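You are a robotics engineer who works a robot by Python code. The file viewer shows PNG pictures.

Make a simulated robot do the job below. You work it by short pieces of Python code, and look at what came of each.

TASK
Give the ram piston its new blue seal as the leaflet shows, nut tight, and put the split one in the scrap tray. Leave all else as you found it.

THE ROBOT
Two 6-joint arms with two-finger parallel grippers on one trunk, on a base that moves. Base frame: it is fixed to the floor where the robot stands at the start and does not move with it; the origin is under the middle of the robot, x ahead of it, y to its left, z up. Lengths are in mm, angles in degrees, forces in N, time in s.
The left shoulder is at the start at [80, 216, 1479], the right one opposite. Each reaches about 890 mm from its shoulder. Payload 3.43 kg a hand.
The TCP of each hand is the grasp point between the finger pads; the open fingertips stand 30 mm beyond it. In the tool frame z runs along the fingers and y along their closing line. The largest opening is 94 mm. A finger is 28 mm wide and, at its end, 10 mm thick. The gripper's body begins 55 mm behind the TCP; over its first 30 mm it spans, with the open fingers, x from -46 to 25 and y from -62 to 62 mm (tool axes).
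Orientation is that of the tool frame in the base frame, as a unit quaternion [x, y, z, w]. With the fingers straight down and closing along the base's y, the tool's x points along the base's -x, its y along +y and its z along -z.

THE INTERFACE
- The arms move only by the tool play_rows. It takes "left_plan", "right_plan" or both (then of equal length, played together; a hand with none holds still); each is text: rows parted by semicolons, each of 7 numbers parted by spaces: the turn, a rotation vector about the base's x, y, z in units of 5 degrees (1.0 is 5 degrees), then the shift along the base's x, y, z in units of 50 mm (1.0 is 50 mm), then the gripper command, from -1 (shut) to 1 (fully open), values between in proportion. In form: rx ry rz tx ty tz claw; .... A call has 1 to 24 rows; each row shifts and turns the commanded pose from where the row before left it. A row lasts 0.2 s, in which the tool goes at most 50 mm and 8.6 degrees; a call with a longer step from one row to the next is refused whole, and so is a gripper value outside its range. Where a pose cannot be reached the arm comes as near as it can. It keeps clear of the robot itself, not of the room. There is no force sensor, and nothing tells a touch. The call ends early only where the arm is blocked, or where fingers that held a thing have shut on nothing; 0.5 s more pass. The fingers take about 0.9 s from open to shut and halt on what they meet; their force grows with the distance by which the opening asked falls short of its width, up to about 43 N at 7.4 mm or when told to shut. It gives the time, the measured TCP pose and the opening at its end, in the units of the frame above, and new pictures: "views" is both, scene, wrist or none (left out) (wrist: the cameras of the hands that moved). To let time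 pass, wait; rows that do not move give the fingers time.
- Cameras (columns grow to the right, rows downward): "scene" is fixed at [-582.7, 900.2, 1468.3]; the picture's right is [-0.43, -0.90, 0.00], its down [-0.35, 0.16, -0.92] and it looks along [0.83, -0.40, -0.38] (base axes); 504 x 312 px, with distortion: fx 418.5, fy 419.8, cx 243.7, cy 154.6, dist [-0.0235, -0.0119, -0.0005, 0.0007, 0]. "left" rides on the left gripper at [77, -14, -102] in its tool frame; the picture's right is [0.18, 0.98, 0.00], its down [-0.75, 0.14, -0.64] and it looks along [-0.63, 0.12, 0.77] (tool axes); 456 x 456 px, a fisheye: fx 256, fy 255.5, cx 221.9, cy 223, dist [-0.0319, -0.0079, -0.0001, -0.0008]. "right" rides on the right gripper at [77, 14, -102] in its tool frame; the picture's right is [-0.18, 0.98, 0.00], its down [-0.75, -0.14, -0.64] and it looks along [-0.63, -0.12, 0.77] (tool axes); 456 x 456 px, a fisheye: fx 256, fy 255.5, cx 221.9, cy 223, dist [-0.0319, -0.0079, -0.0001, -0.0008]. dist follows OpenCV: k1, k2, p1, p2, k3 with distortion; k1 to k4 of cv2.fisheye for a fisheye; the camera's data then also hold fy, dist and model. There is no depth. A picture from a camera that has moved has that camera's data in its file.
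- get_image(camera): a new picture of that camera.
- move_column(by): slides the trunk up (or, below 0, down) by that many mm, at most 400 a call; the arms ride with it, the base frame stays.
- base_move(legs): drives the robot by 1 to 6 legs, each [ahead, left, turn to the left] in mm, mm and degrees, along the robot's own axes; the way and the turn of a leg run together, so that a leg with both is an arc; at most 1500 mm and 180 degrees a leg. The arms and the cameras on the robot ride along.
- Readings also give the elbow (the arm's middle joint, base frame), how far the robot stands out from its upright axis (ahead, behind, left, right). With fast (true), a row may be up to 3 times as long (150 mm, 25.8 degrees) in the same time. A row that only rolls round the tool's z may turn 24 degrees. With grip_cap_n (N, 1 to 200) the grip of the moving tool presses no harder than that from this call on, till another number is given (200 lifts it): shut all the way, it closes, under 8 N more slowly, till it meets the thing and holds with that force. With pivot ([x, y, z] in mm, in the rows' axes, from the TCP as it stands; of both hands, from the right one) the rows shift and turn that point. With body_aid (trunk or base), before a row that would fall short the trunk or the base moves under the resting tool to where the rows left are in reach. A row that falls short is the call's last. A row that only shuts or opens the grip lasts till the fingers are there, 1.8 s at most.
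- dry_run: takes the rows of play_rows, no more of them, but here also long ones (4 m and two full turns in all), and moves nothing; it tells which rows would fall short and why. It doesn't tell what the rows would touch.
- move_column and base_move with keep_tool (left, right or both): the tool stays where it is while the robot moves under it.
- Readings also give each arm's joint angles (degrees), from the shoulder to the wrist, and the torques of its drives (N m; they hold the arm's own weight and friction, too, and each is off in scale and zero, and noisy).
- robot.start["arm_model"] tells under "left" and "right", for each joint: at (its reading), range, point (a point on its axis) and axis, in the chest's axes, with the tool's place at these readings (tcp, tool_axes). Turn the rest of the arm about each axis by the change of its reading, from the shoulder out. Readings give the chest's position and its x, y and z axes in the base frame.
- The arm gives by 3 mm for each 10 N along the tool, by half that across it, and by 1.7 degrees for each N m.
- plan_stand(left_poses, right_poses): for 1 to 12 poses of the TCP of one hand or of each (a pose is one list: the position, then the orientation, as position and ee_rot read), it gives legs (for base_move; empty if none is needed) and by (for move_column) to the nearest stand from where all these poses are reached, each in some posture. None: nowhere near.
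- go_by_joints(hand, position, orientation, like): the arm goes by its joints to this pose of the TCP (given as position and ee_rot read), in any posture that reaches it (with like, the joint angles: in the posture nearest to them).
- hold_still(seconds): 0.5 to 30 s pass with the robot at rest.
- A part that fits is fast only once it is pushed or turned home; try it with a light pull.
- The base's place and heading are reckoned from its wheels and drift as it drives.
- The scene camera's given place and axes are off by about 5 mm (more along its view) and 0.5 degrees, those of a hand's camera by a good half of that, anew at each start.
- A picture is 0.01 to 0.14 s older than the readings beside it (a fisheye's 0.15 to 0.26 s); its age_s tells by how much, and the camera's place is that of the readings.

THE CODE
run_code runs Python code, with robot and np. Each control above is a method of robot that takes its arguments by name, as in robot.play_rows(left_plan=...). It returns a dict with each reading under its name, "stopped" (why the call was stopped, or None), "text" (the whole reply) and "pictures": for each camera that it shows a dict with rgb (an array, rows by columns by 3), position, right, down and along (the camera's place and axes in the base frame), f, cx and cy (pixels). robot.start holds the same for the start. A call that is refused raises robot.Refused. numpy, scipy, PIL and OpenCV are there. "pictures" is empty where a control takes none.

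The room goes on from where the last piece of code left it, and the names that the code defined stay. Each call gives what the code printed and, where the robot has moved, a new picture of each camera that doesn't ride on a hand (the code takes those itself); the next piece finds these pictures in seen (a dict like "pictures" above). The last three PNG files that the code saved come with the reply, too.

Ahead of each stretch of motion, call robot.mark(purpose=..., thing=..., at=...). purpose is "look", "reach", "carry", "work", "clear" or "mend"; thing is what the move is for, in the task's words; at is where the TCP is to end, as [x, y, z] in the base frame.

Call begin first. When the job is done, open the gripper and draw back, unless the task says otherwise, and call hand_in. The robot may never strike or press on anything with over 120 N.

Request:
begin()

```text
The code runs in /workdir/runs/start0.
clock: 0.0
left_position: [574.1, 333.7, 1032.9]
left_ee_rot: [0.0, 1.0, 0.0, 0.0]
left_finger_gap: 94.2
left_joint angles: [13.4, 26.4, 0.0, 82.3, 0.0, -108.7, -13.4]
left_joint torques: [-0.61, 19.09, -1.45, 10.77, -0.14, -0.11, 0.13]
left_elbow: [268.1, 257.4, 1174.2]
right_position: [506.6, -177.9, 1032.6]
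right_ee_rot: [0.0, 1.0, 0.0, 0.0]
right_finger_gap: 93.9
right_joint angles: [-5.1, 14.2, 0.0, 100.9, 0.0, -115.1, 5.1]
right_joint torques: [-0.42, 13.03, 0.05, 6.35, -0.1, 0.17, 0.3]
right_elbow: [204.7, -205.7, 1136.9]
trunk travel left (down, up): [-811.0, 29.0]
robot x, y, heading: [-3.7, -1.5, 0.0]
stands out: [620.0, 342.0, 395.0, 378.0]
chest position: [0.1, 0.6, 1479.7]
chest axes: [[1.0, 0.0, -0.0002], [0.0, 1.0, 0.0], [0.0002, 0.0, 1.0]]
at 0 s; pictures: scene
```

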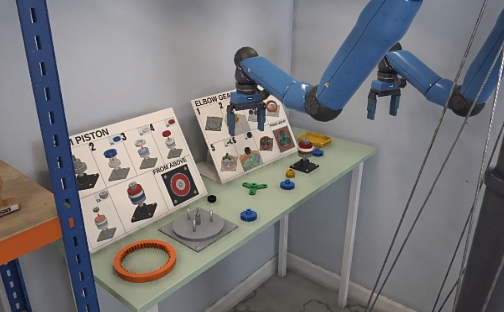

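```python
from PIL import Image
import cv2, json
print({k:v for k,v in robot.start.items() if k not in('pictures','text')})
def save(p,name,scale=2):
    im=Image.fromarray(p['rgb']); im=im.resize((im.width*scale,im.height*scale),Image.LANCZOS); im.save(name)
P={}
for c in ['scene','left','right']:
    r=robot.get_image(camera=c); P[c]=r['pictures'][c]; save(P[c],c+'.png',3 if c=='scene' else 2)
    print({k:v for k,v in P[c].items() if k!='rgb'})
```

```text
{'stopped': None, 'clock': 0.0, 'left_position': [574.1, 333.7, 1032.9], 'left_ee_rot': [0.0, 1.0, 0.0, 0.0], 'left_finger_gap': 94.2, 'left_joint angles': [13.4, 26.4, 0.0, 82.3, 0.0, -108.7, -13.4], 'left_joint torques': [-0.61, 19.09, -1.45, 10.77, -0.14, -0.11, 0.13], 'left_elbow': [268.1, 257.4, 1174.2], 'right_position': [506.6, -177.9, 1032.6], 'right_ee_rot': [0.0, 1.0, 0.0, 0.0], 'right_finger_gap': 93.9, 'right_joint angles': [-5.1, 14.2, 0.0, 100.9, 0.0, -115.1, 5.1], 'right_joint torques': [-0.42, 13.03, 0.05, 6.35, -0.1, 0.17, 0.3], 'right_elbow': [204.7, -205.7, 1136.9], 'trunk travel left (down, up)': [-811.0, 29.0], 'robot x, y, heading': [-3.7, -1.5, 0.0], 'stands out': [620.0, 342.0, 395.0, 378.0], 'chest position': [0.1, 0.6, 1479.7], 'chest axes': [[1.0, 0.0, -0.0002], [0.0, 1.0, 0.0], [0.0002, 0.0, 1.0]], 'arm_model': {'left': {'at': [13.4, 26.44, 0.0, 82.29, 0.0, -108.72, -13.4], 'range': [[-107.0, 107.0], [-66.0, 124.0], [0.0, 0.0], [2.0, 147.0], [-164.0, 164.0], [-115.0, 115.0], [-172.0, 172.0]], 'point': [[79.6, 215.6, 102.1], [79.6, 215.6, 0.2], [126.7, 226.8, -97.1], [268.9, 260.7, -307.8], [374.1, 285.7, -310.2], [573.0, 333.1, -240.8], [573.0, 333.1, -310.8]], 'axis': [[-0.0002, 0.0, 1.0], [0.2318, -0.9728, 0.0], [0.0, 0.0, 0.0], [0.2318, -0.9728, 0.0], [-0.9212, -0.2195, -0.3213], [0.2318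, -0.9728, 0.0], [-0.0003, -0.0001, 1.0]], 'slides': [False, False, False, False, False, False, False], 'tcp': [573.1, 333.1, -445.8], 'tool_axes': [[-1.0, 0.0, -0.0003], [0.0, 1.0, 0.0001], [0.0003, 0.0001, -1.0]]}, 'right': {'at': [-5.1, 14.18, 0.0, 100.92, -0.01, -115.1, 5.1], 'range': [[-107.0, 107.0], [-66.0, 124.0], [0.0, 0.0], [2.0, 147.0], [-164.0, 164.0], [-115.0, 115.0], [-172.0, 172.0]], 'point': [[79.6, -215.7, 102.1], [79.6, -215.7, 0.2], [106.2, -213.3, -105.2], [203.9, -204.6, -342.1], [311.2, -195.0, -332.5], [505.9, -177.6, -240.8], [506.0, -177.6, -310.8]], 'axis': [[0.0002, 0.0, -1.0], [0.0889, -0.996, 0.0], [0.0, 0.0, 0.0], [0.0889, -0.996, 0.0], [0.9019, 0.0805, 0.4244], [0.0888, -0.996, 0.0001], [0.0003, 0.0, -1.0]], 'slides': [False, False, False, False, False, False, False], 'tcp': [506.0, -177.6, -445.8], 'tool_axes': [[-1.0, 0.0, -0.0003], [0.0, 1.0, 0.0], [0.0003, 0.0, -1.0]]}}}
{'position': array([-582.7,  900.2, 1468.3]), 'right': array([-0.431 , -0.9024,  0.    ]), 'down': array([-0.3453,  0.1649, -0.9239]), 'along': array([ 0.8337, -0.3982, -0.3826]), 'f': 418.5, 'cx': 243.7, 'cy': 154.6, 'fy': 419.8, 'dist': array([-0.0235, -0.0119, -0.0005,  0.0007,  0.    ]), 'model': 'radial', 'age_s': 0.112}
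{'position': array([ 496.3,  318.7, 1135.3]), 'right': array([-0.1825,  0.9832, -0.0011]), 'down': array([0.754 , 0.1407, 0.6416]), 'along': array([ 0.631 ,  0.1162, -0.767 ]), 'f': 256.0, 'cx': 221.9, 'cy': 223.0, 'fy': 255.5, 'dist': array([-0.0319, -0.0079, -0.0001, -0.0008]), 'model': 'fisheye', 'age_s': 0.197}
{'position': array([ 429.7, -163.8, 1134.8]), 'right': array([1.852e-01, 9.827e-01, 4.000e-04]), 'down': array([ 0.7527, -0.1421,  0.6428]), 'along': array([ 0.6318, -0.1187, -0.7659]), 'f': 256.0, 'cx': 221.9, 'cy': 223.0, 'fy': 255.5, 'dist': array([-0.0319, -0.0079, -0.0001, -0.0008]), 'model': 'fisheye', 'age_s': 0.239}
at 0 s; pictures: scene.png, left.png, right.png
```

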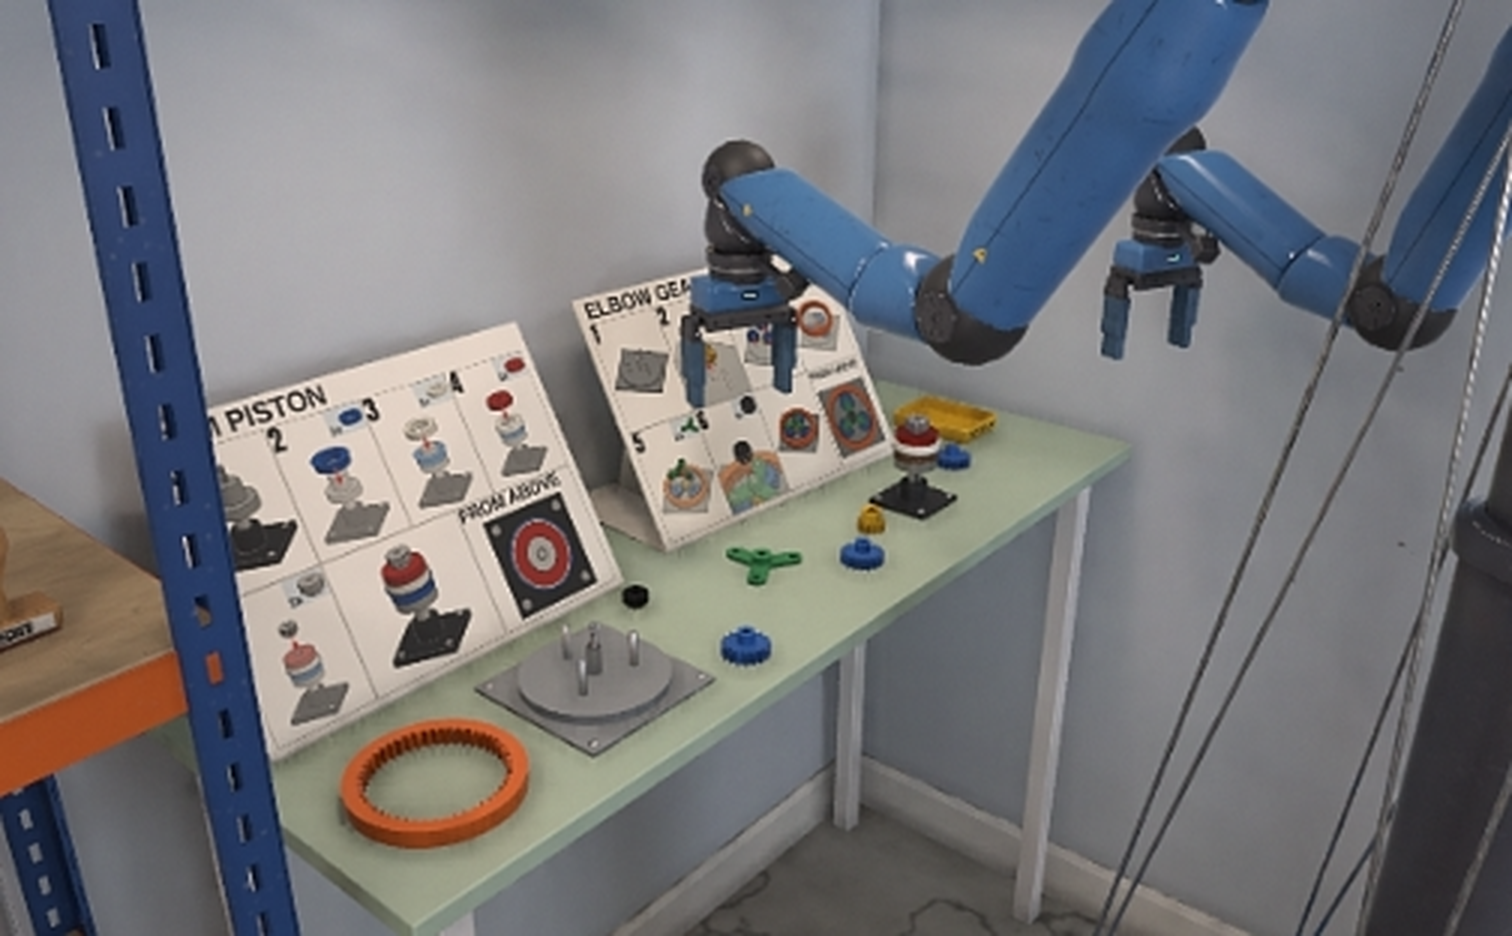

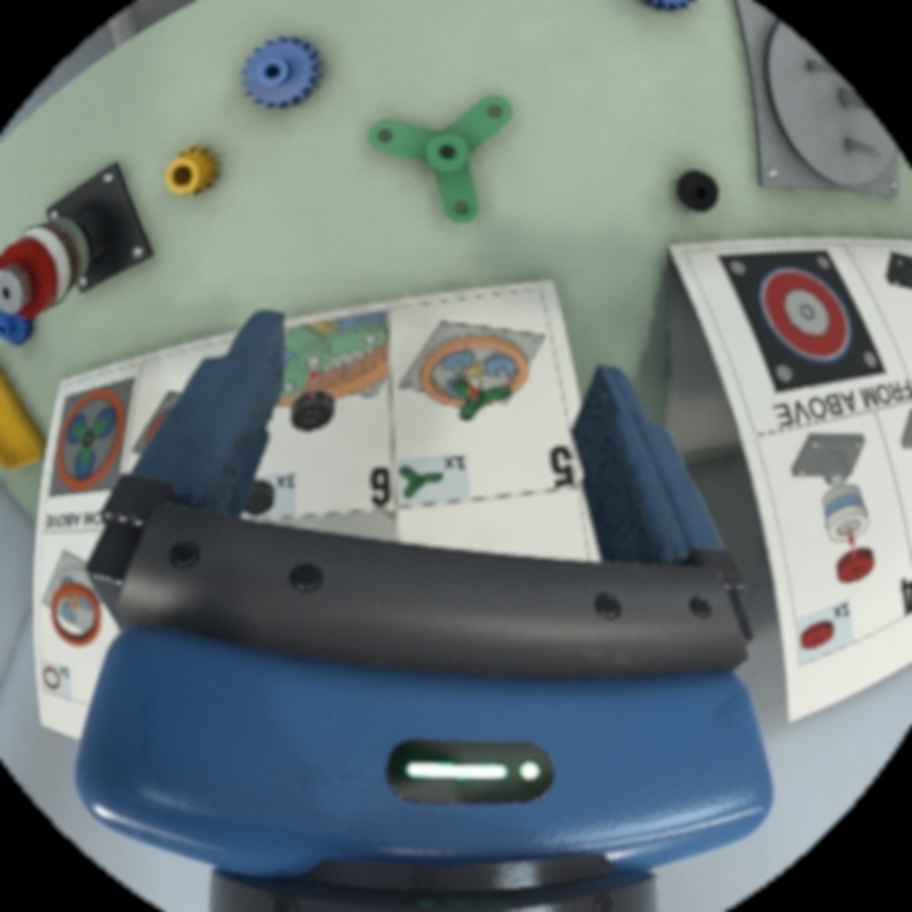

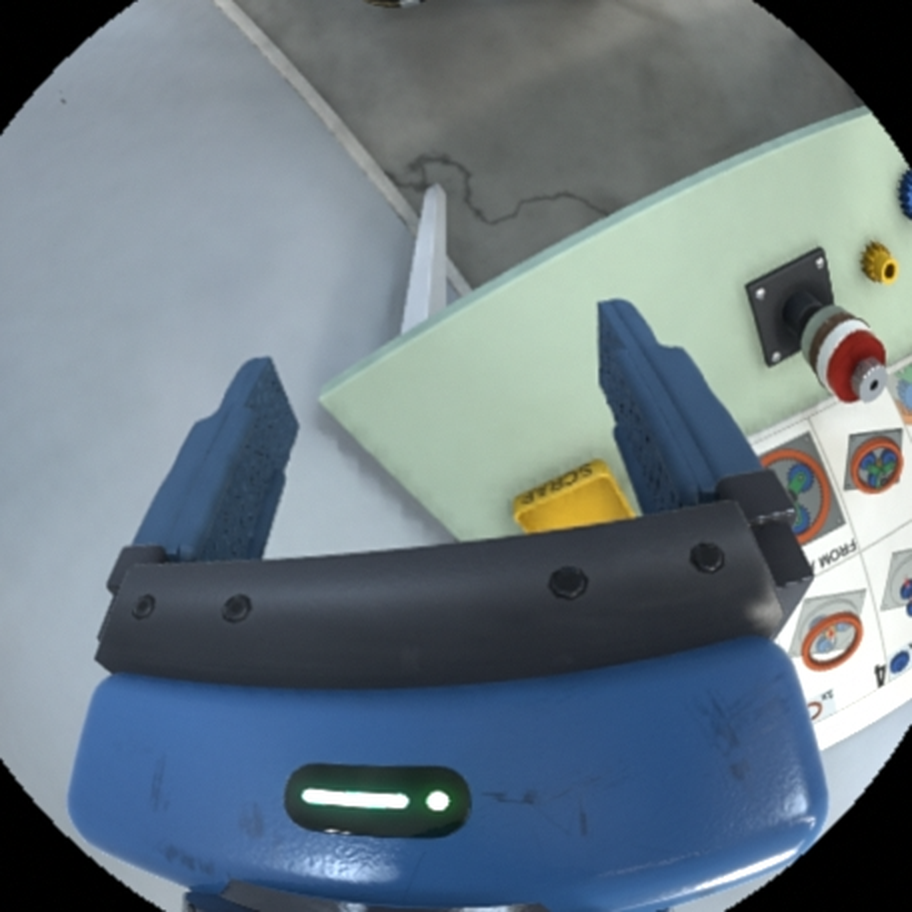

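```python
def crop(p,box,name,scale=6,rot=False):
    im=Image.fromarray(p['rgb']).crop(box); im=im.resize((im.width*scale,im.height*scale),Image.BICUBIC)
    if rot: im=im.rotate(180)
    im.save(name)
def avg(cam,n=8):
    ps=[robot.get_image(camera=cam)['pictures'][cam] for i in range(n)]
    p=dict(ps[-1]); p['rgb']=np.mean([q['rgb'].astype(float) for q in ps],0).round().astype(np.uint8); return p
S=avg('scene',10)
crop(S,(60,95,220,265),'a.png',7)
crop(S,(230,110,390,220),'b.png',8)
crop(S,(0,130,250,312),'c.png',5)
```

```text
at 0 s; pictures: a.png, b.png, c.png
```

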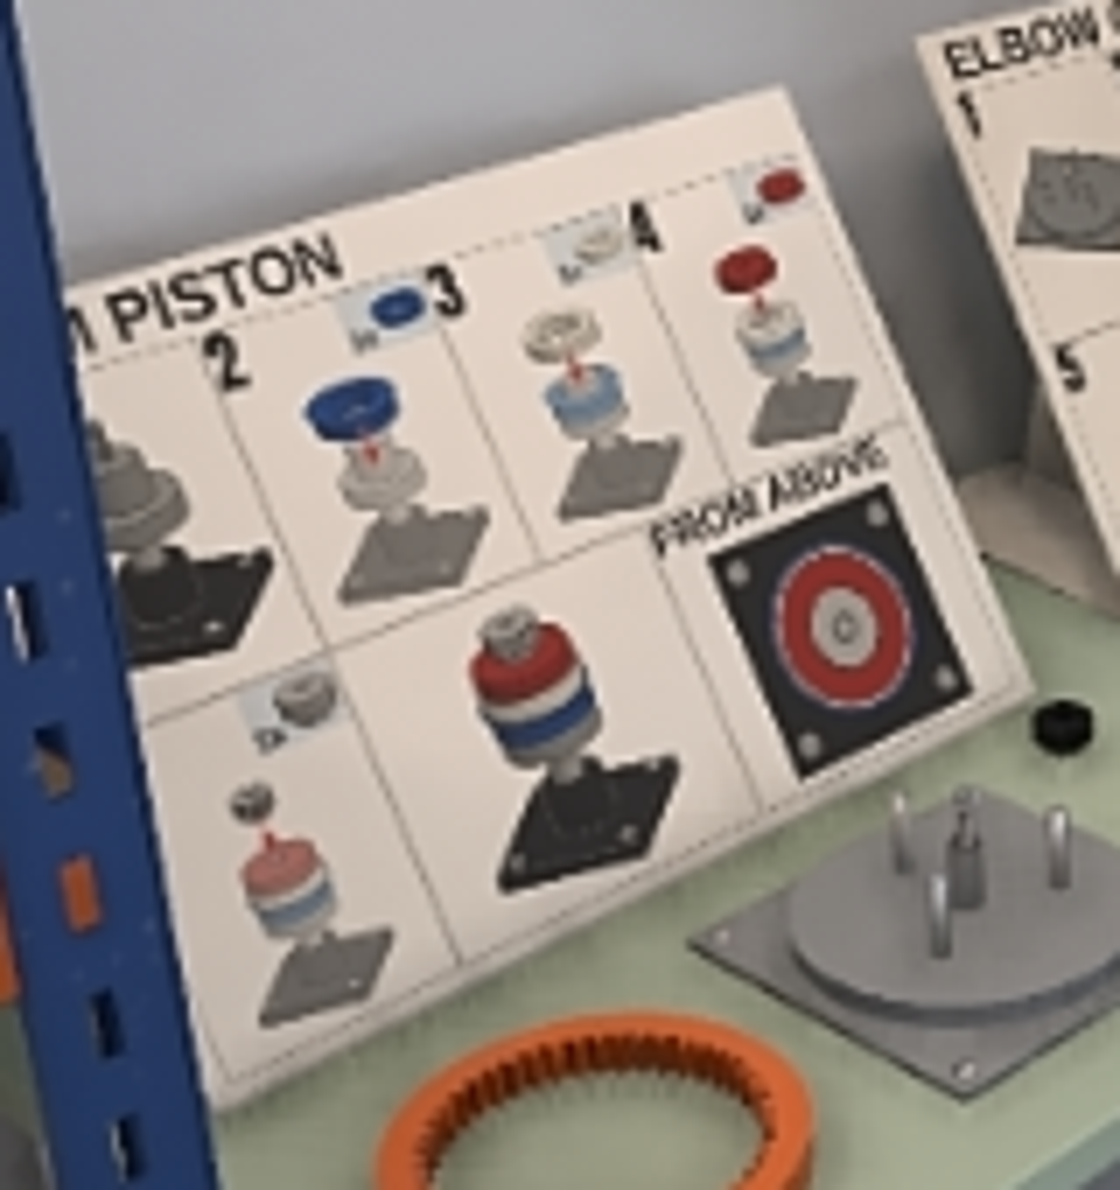

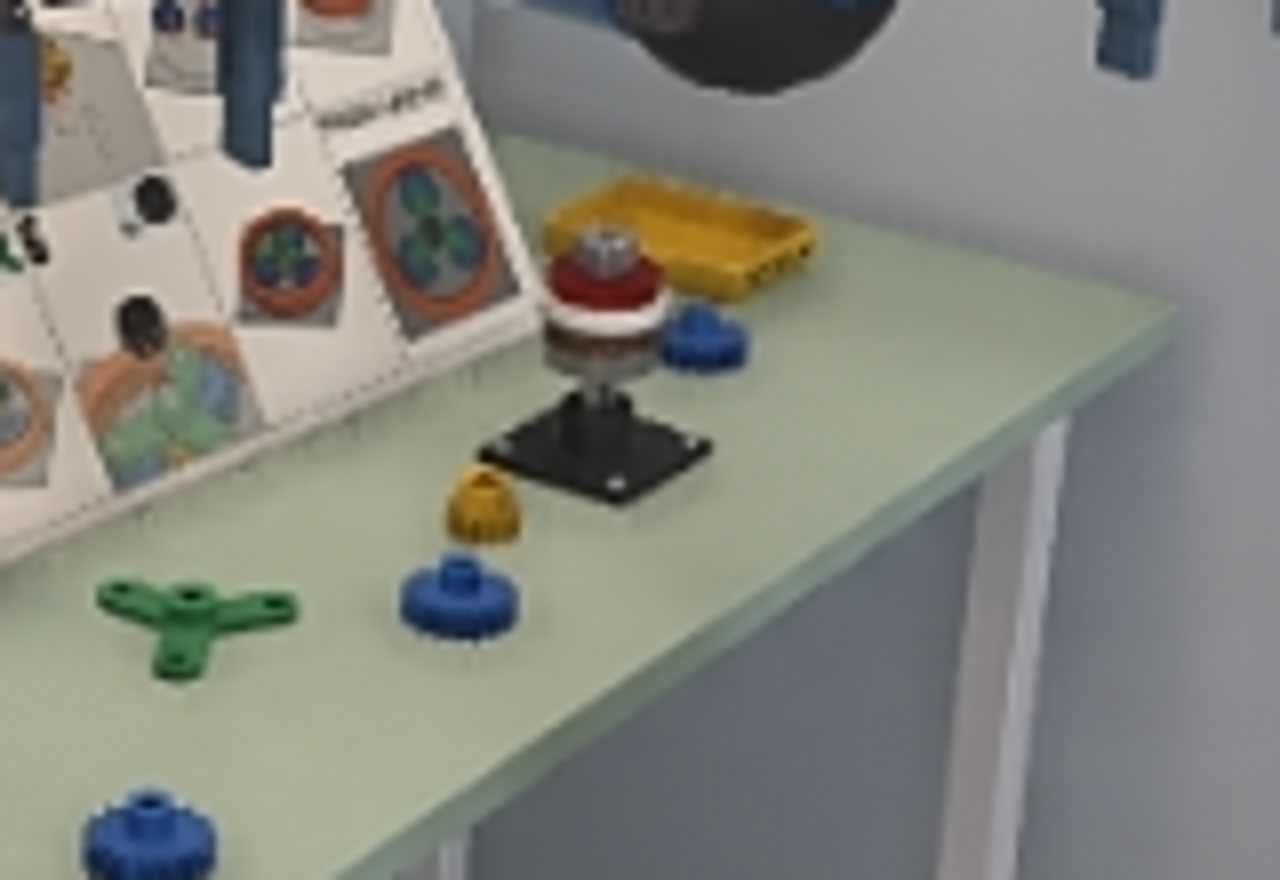

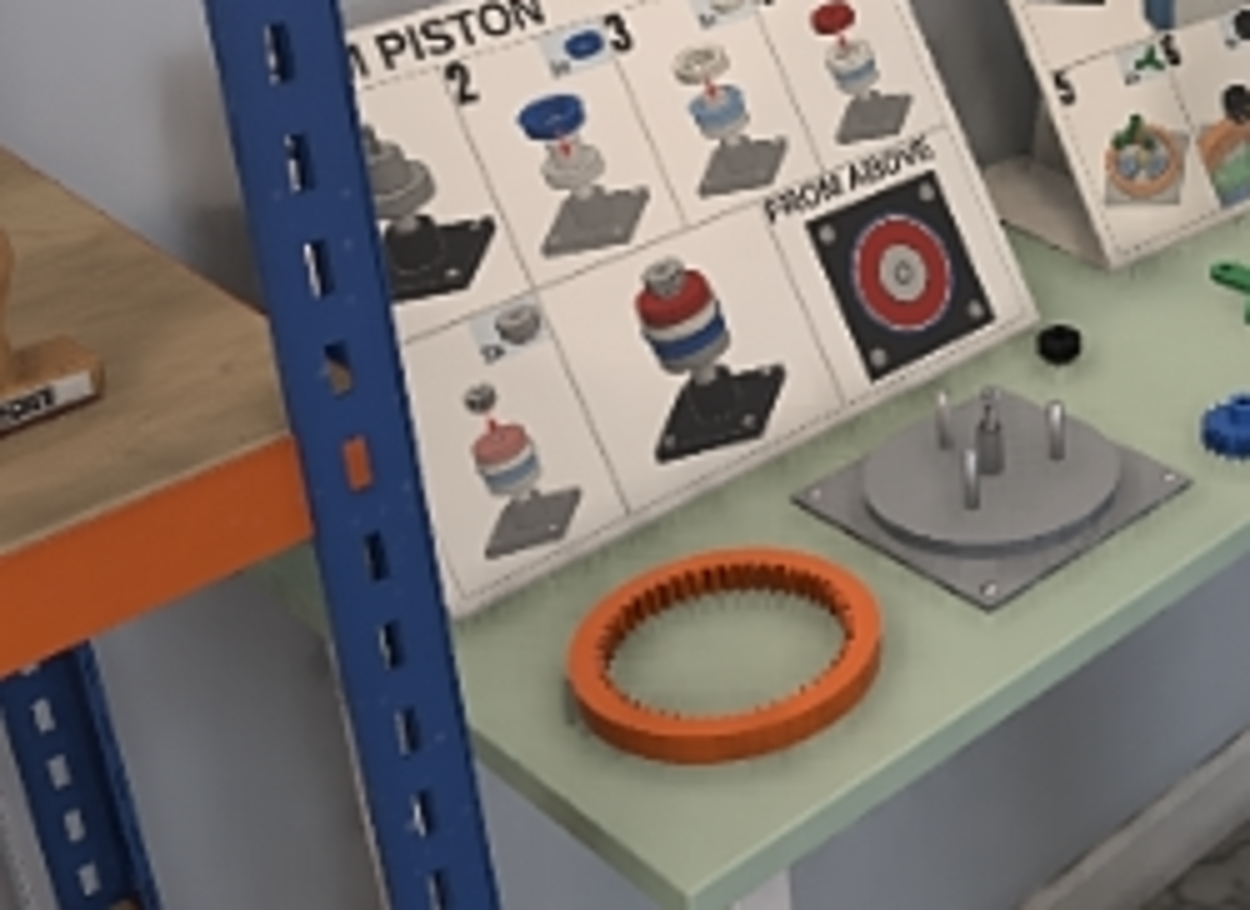

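```python
def ray(p,u,v):
    K=np.array([[p['f'],0,p['cx']],[0,p['fy'],p['cy']],[0,0,1.]]); pt=np.array([[[u,v]]],float)
    if p['model']=='fisheye':
        x=(u-p['cx'])/p['f']; y=(v-p['cy'])/p['fy']; td=np.hypot(x,y); t=td; k=p['dist']
        for i in range(20): t=td/(1+k[0]*t**2+k[1]*t**4+k[2]*t**6+k[3]*t**8)
        s=np.sin(t)/max(td,1e-9); d=x*s*p['right']+y*s*p['down']+np.cos(t)*p['along']
    else:
        x,y=cv2.undistortPoints(pt,K,np.array(p['dist'])).ravel(); d=x*p['right']+y*p['down']+p['along']
    return np.array(p['position'],float),d/np.linalg.norm(d)
def proj(p,X):
    X=np.atleast_2d(np.array(X,float))-p['position']; x=X@p['right']; y=X@p['down']; z=X@p['along']; k=p['dist']
    if p['model']=='fisheye':
        r=np.hypot(x,y); t=np.arctan2(r,z); td=t*(1+k[0]*t**2+k[1]*t**4+k[2]*t**6+k[3]*t**8); s=td/np.maximum(r,1e-9)
        return np.c_[p['cx']+p['f']*x*s,p['cy']+p['fy']*y*s]
    x=x/z;y=y/z;r2=x*x+y*y; s=1+k[0]*r2+k[1]*r2*r2
    return np.c_[p['cx']+p['f']*(x*s+2*k[2]*x*y+k[3]*(r2+2*x*x)),p['cy']+p['fy']*(y*s+k[2]*(r2+2*y*y)+2*k[3]*x*y)]
def onz(p,u,v,z):
    o,d=ray(p,u,v); return o+d*(z-o[2])/d[2]
def tri(*obs):
    A=np.zeros((3,3));b=np.zeros(3);R=[ray(*o) for o in obs]
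    for o,d in R:
        M=np.eye(3)-np.outer(d,d);A+=M;b+=M@o
    X=np.linalg.solve(A,b); return X.round(1),[round(float(np.linalg.norm(np.cross(X-o,d))),1) for o,d in R]
L0=avg('left',8);R0=avg('right',8)
crop(L0,(0,60,130,240),'a.png',7)
crop(R0,(340,100,456,240),'b.png',8)
crop(S,(280,125,340,180),'c.png',18)
```

```text
at 0 s; pictures: a.png, b.png, c.png
```

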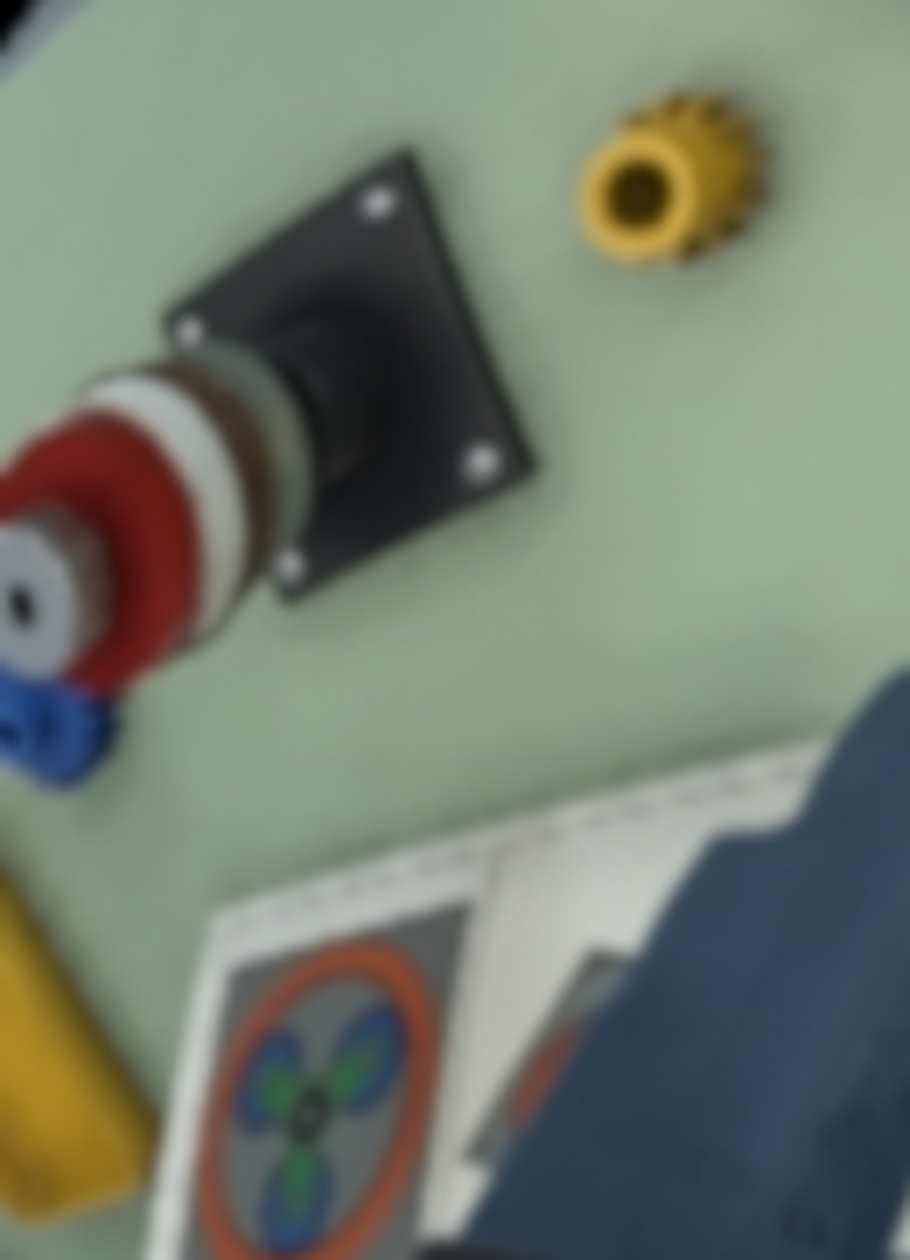

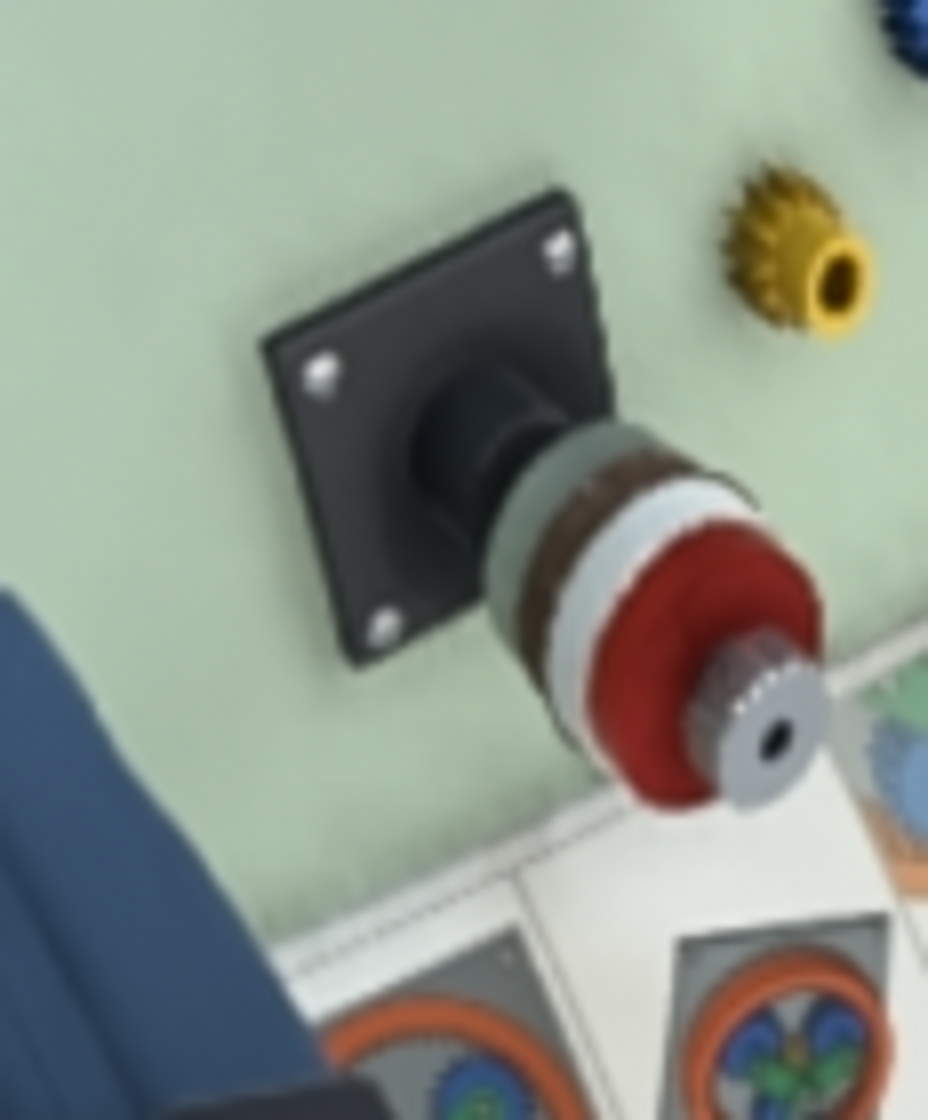

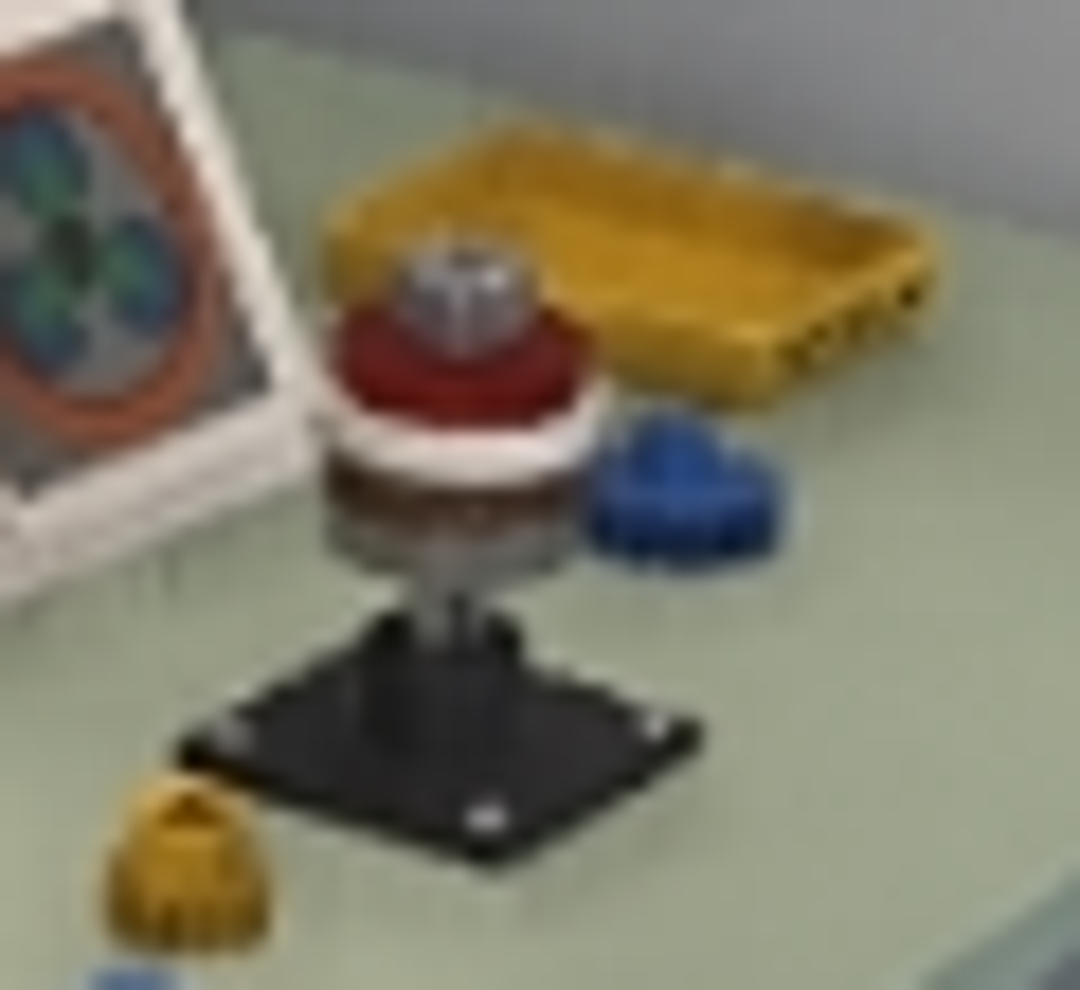

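```python
def c_(box,s,x,y): return (box[0]+(x+.5)/s-.5, box[1]+(y+.5)/s-.5)
l=lambda x,y:(L0,)+c_((0,60),7,x,y); r_=lambda x,y:(R0,)+c_((340,100),8,x,y); s_=lambda x,y:(S,)+c_((280,125),18,x,y)
print('bolt near-left',tri(l(378,202),r_(558,245),s_(487,818)))
print('bolt near-right',tri(l(189,330),r_(320,370),s_(655,722)))
print('bolt far-right',tri(l(290,565),r_(384,625)))
print('bolt far-left',tri(l(481,462),s_(228,735)))
print('nut top',tri(l(20,604),r_(776,739),s_(465,257)),tri(l(20,604),r_(776,739)))
print('sun top',tri(l(637,195),r_(838,283),s_(190,808)))
def ortho(p,z,xr=(300,1000),yr=(-350,1050),res=1.0):
    xs=np.arange(xr[1],xr[0],-res); ys=np.arange(yr[1],yr[0],-res)
    Y,X=np.meshgrid(ys,xs); uv=proj(p,np.c_[X.ravel(),Y.ravel(),np.full(X.size,z)]).astype(np.float32)
    im=cv2.remap(p['rgb'],uv[:,0].reshape(X.shape),uv[:,1].reshape(X.shape),cv2.INTER_CUBIC)
    return im
def grid(im,xr,yr,res,step=100):
    im=im.copy()
    for x in np.arange(np.ceil(xr[0]/step)*step,xr[1],step):
        v=int((xr[1]-x)/res); cv2.line(im,(0,v),(im.shape[1],v),(255,255,0),1); cv2.putText(im,str(int(x)),(2,v-2),0,.45,(255,0,0),1)
    for y in np.arange(np.ceil(yr[0]/step)*step,yr[1],step):
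        u=int((yr[1]-y)/res); cv2.line(im,(u,0),(u,im.shape[0]),(255,255,0),1); cv2.putText(im,str(int(y)),(u+2,12),0,.45,(255,0,0),1)
    return im
```

```text
bolt near-left (array([556.7, 100.5, 834.5]), [1.7, 5.2, 6.1])
bolt near-right (array([581.3,  43.2, 834.3]), [2.5, 4.9, 6.3])
bolt far-right (array([637.5,  66.5, 829.5]), [0.0, 0.0])
bolt far-left (array([607.6, 133.5, 844.4]), [0.9, 0.9])
nut top (array([598.3,  85.4, 936. ]), [3.3, 4.9, 7.4]) (array([597.1,  83.3, 931.6]), [0.1, 0.1])
sun top (array([554.7, 171.9, 852.1]), [1.4, 4.8, 5.7])
at 0 s; pictures: none, as the robot has not moved
```

```python
print(tri(l(378,202),r_(558,245)),tri(l(189,330),r_(320,370)),tri(l(637,195),r_(838,283)))
xr=(200,1100);yr=(-350,1100)
for p,n in [(S,'a.png'),(L0,'b.png'),(R0,'c.png')]:
    Image.fromarray(grid(ortho(p,823,xr,yr,1),xr,yr,1)).save(n)
```

```text
(array([555.4,  98.9, 829.7]), [0.8, 0.8]) (array([580.3,  41.6, 829.3]), [0.4, 0.4]) (array([553.5, 170.3, 848. ]), [0.6, 0.6])
at 0 s; pictures: a.png, b.png, c.png
```

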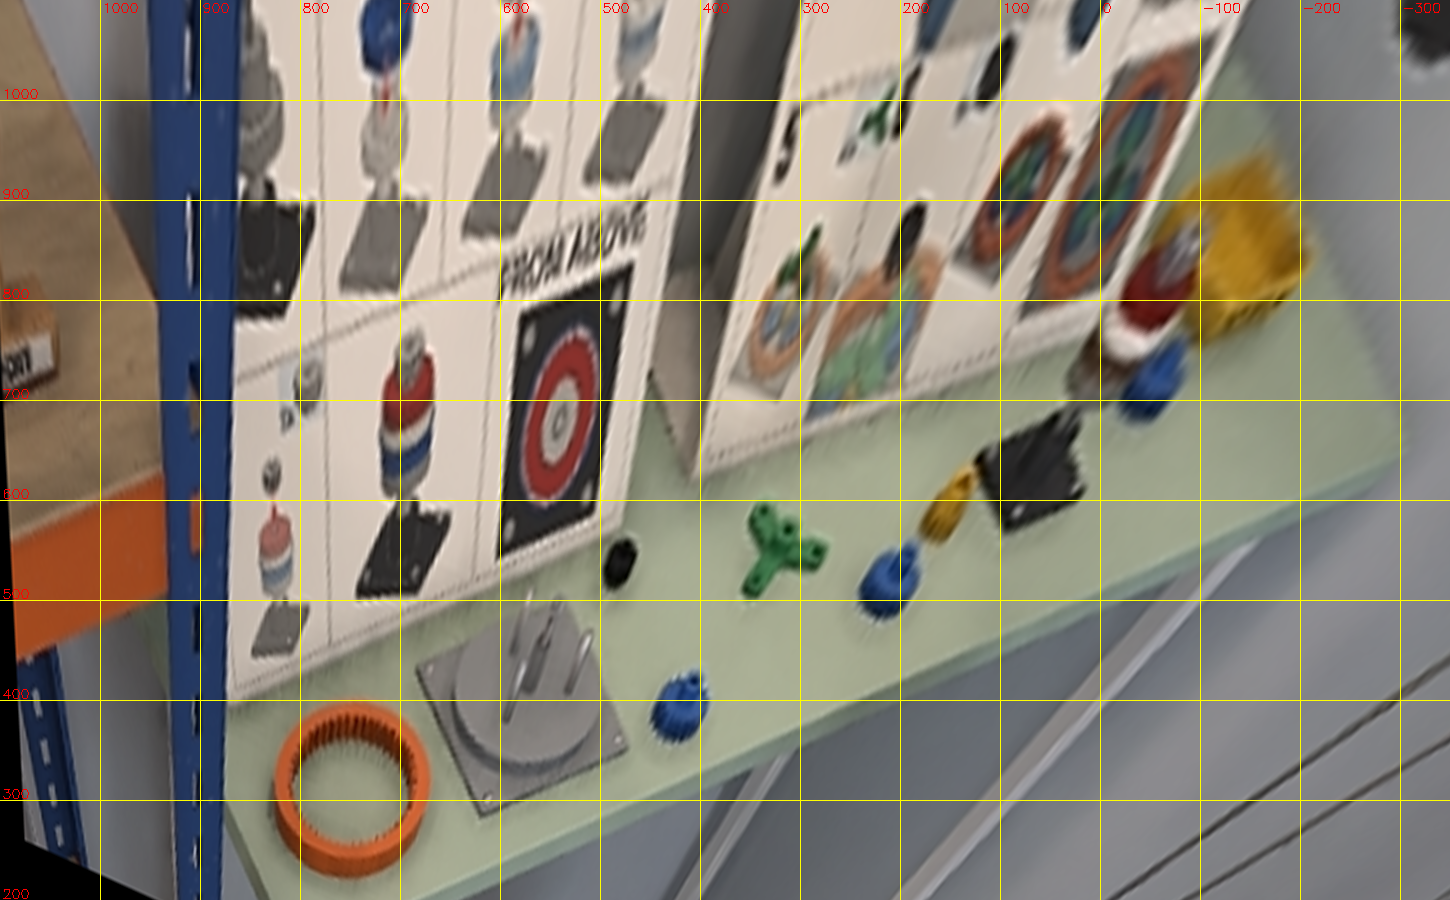

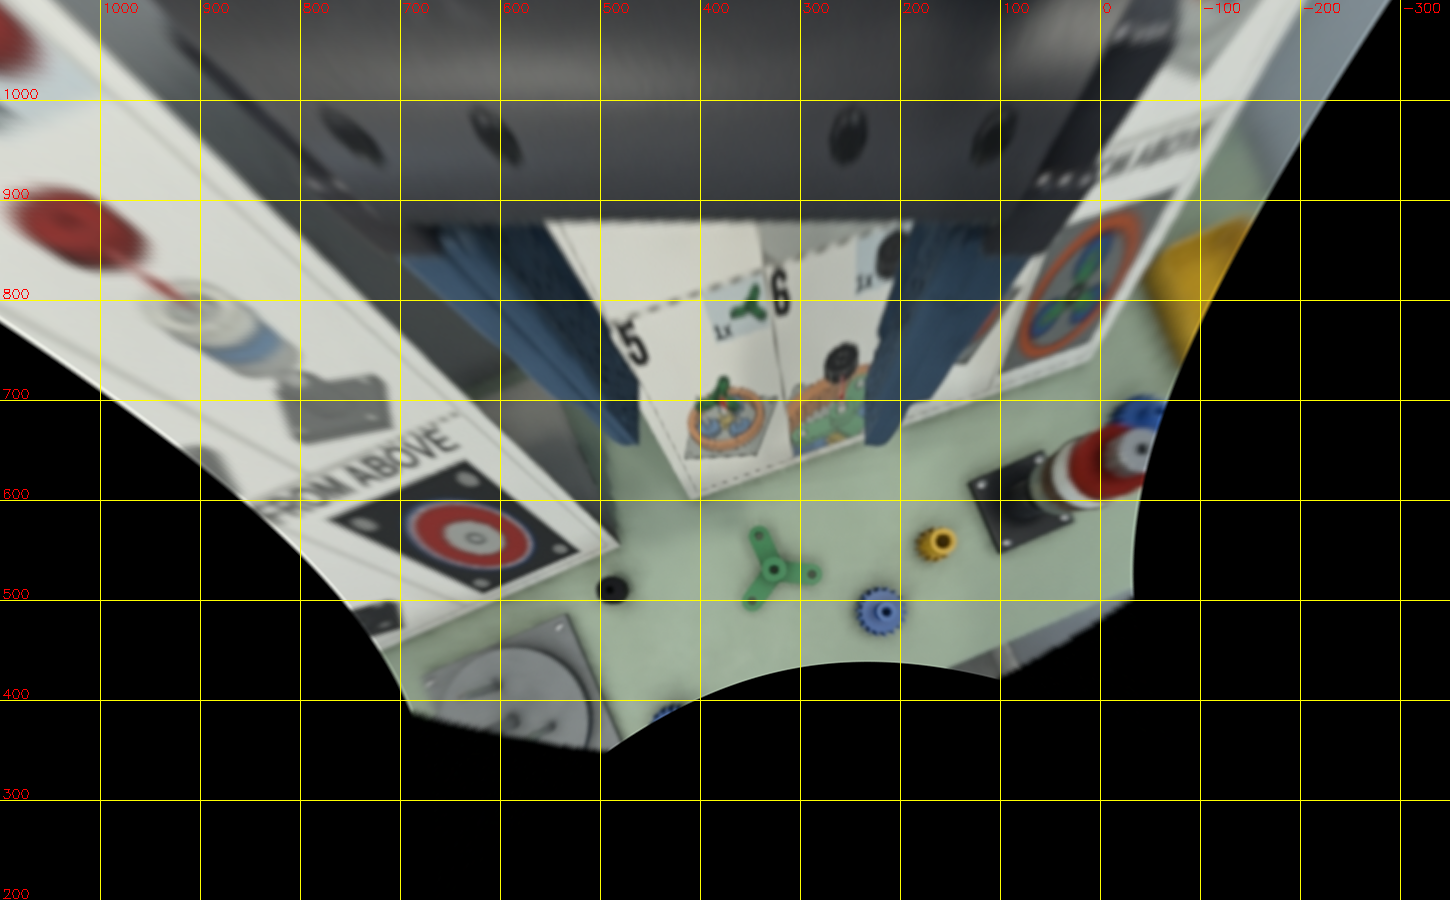

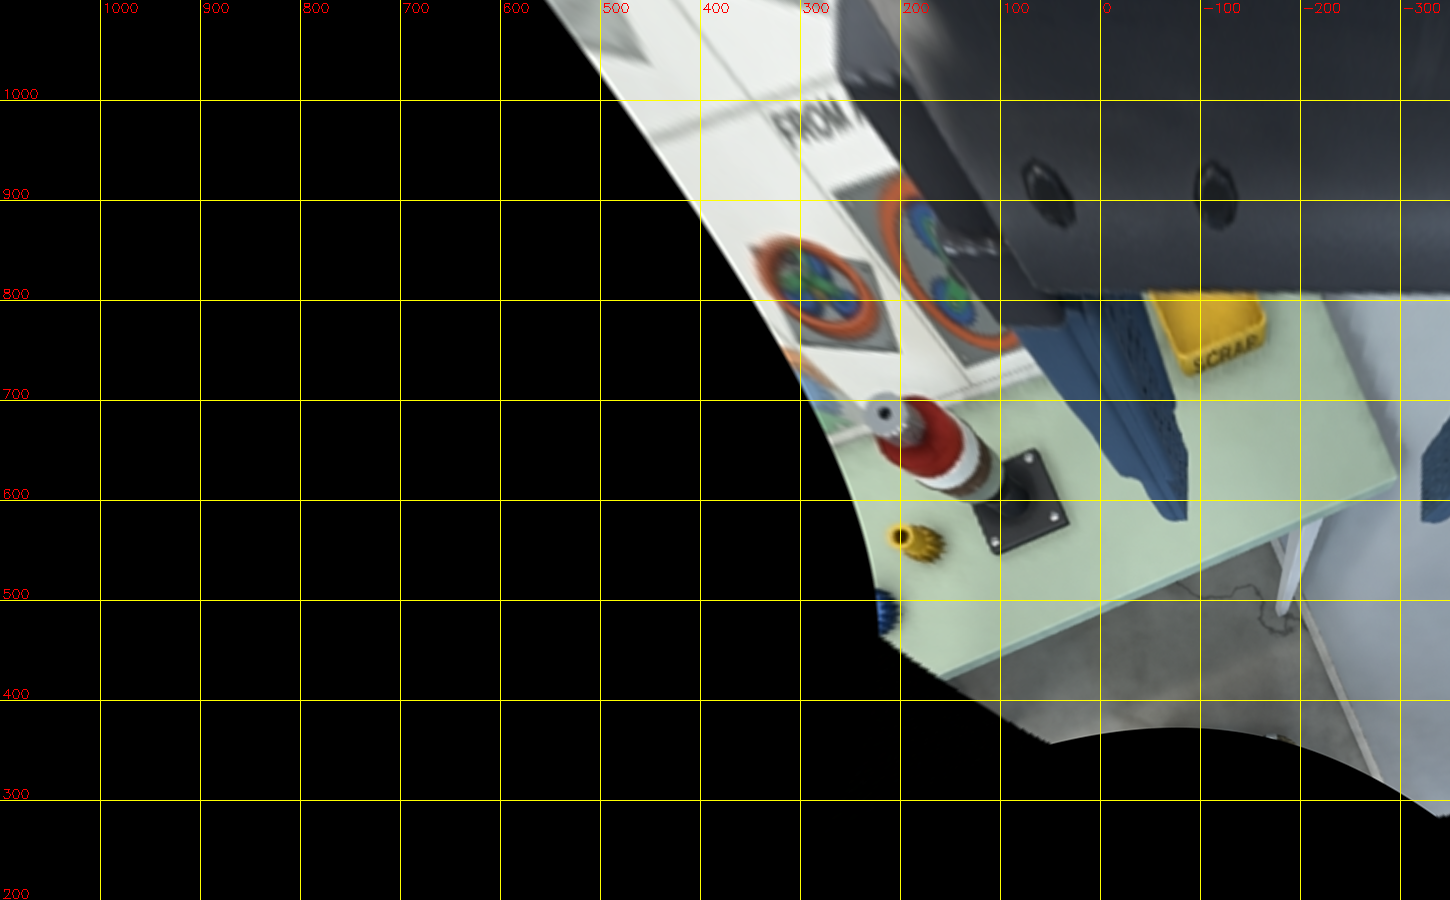

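```python
S=avg('scene',30);L0=avg('left',20)
def cropx(p,box,name,scale=6,gamma=0.6,rot=False,sharp=0):
    a=p['rgb'].astype(np.float32)
    if sharp: a=a+sharp*(a-cv2.GaussianBlur(a,(0,0),1.0))
    a=a[box[1]:box[3],box[0]:box[2]]
    a=cv2.resize(a,None,fx=scale,fy=scale,interpolation=cv2.INTER_CUBIC)
    a=(255*(np.clip(a,0,255)/255)**gamma).astype(np.uint8)
    if rot: a=a[::-1,::-1]
    Image.fromarray(a).save(name)
cropx(S,(70,115,185,195),'a.png',12,0.75,sharp=1)
cropx(L0,(0,135,40,185),'b.png',18,0.7,sharp=1.5)
cropx(S,(235,140,335,230),'c.png',12,0.7,sharp=1)
```

```text
at 0 s; pictures: a.png, b.png, c.png
```

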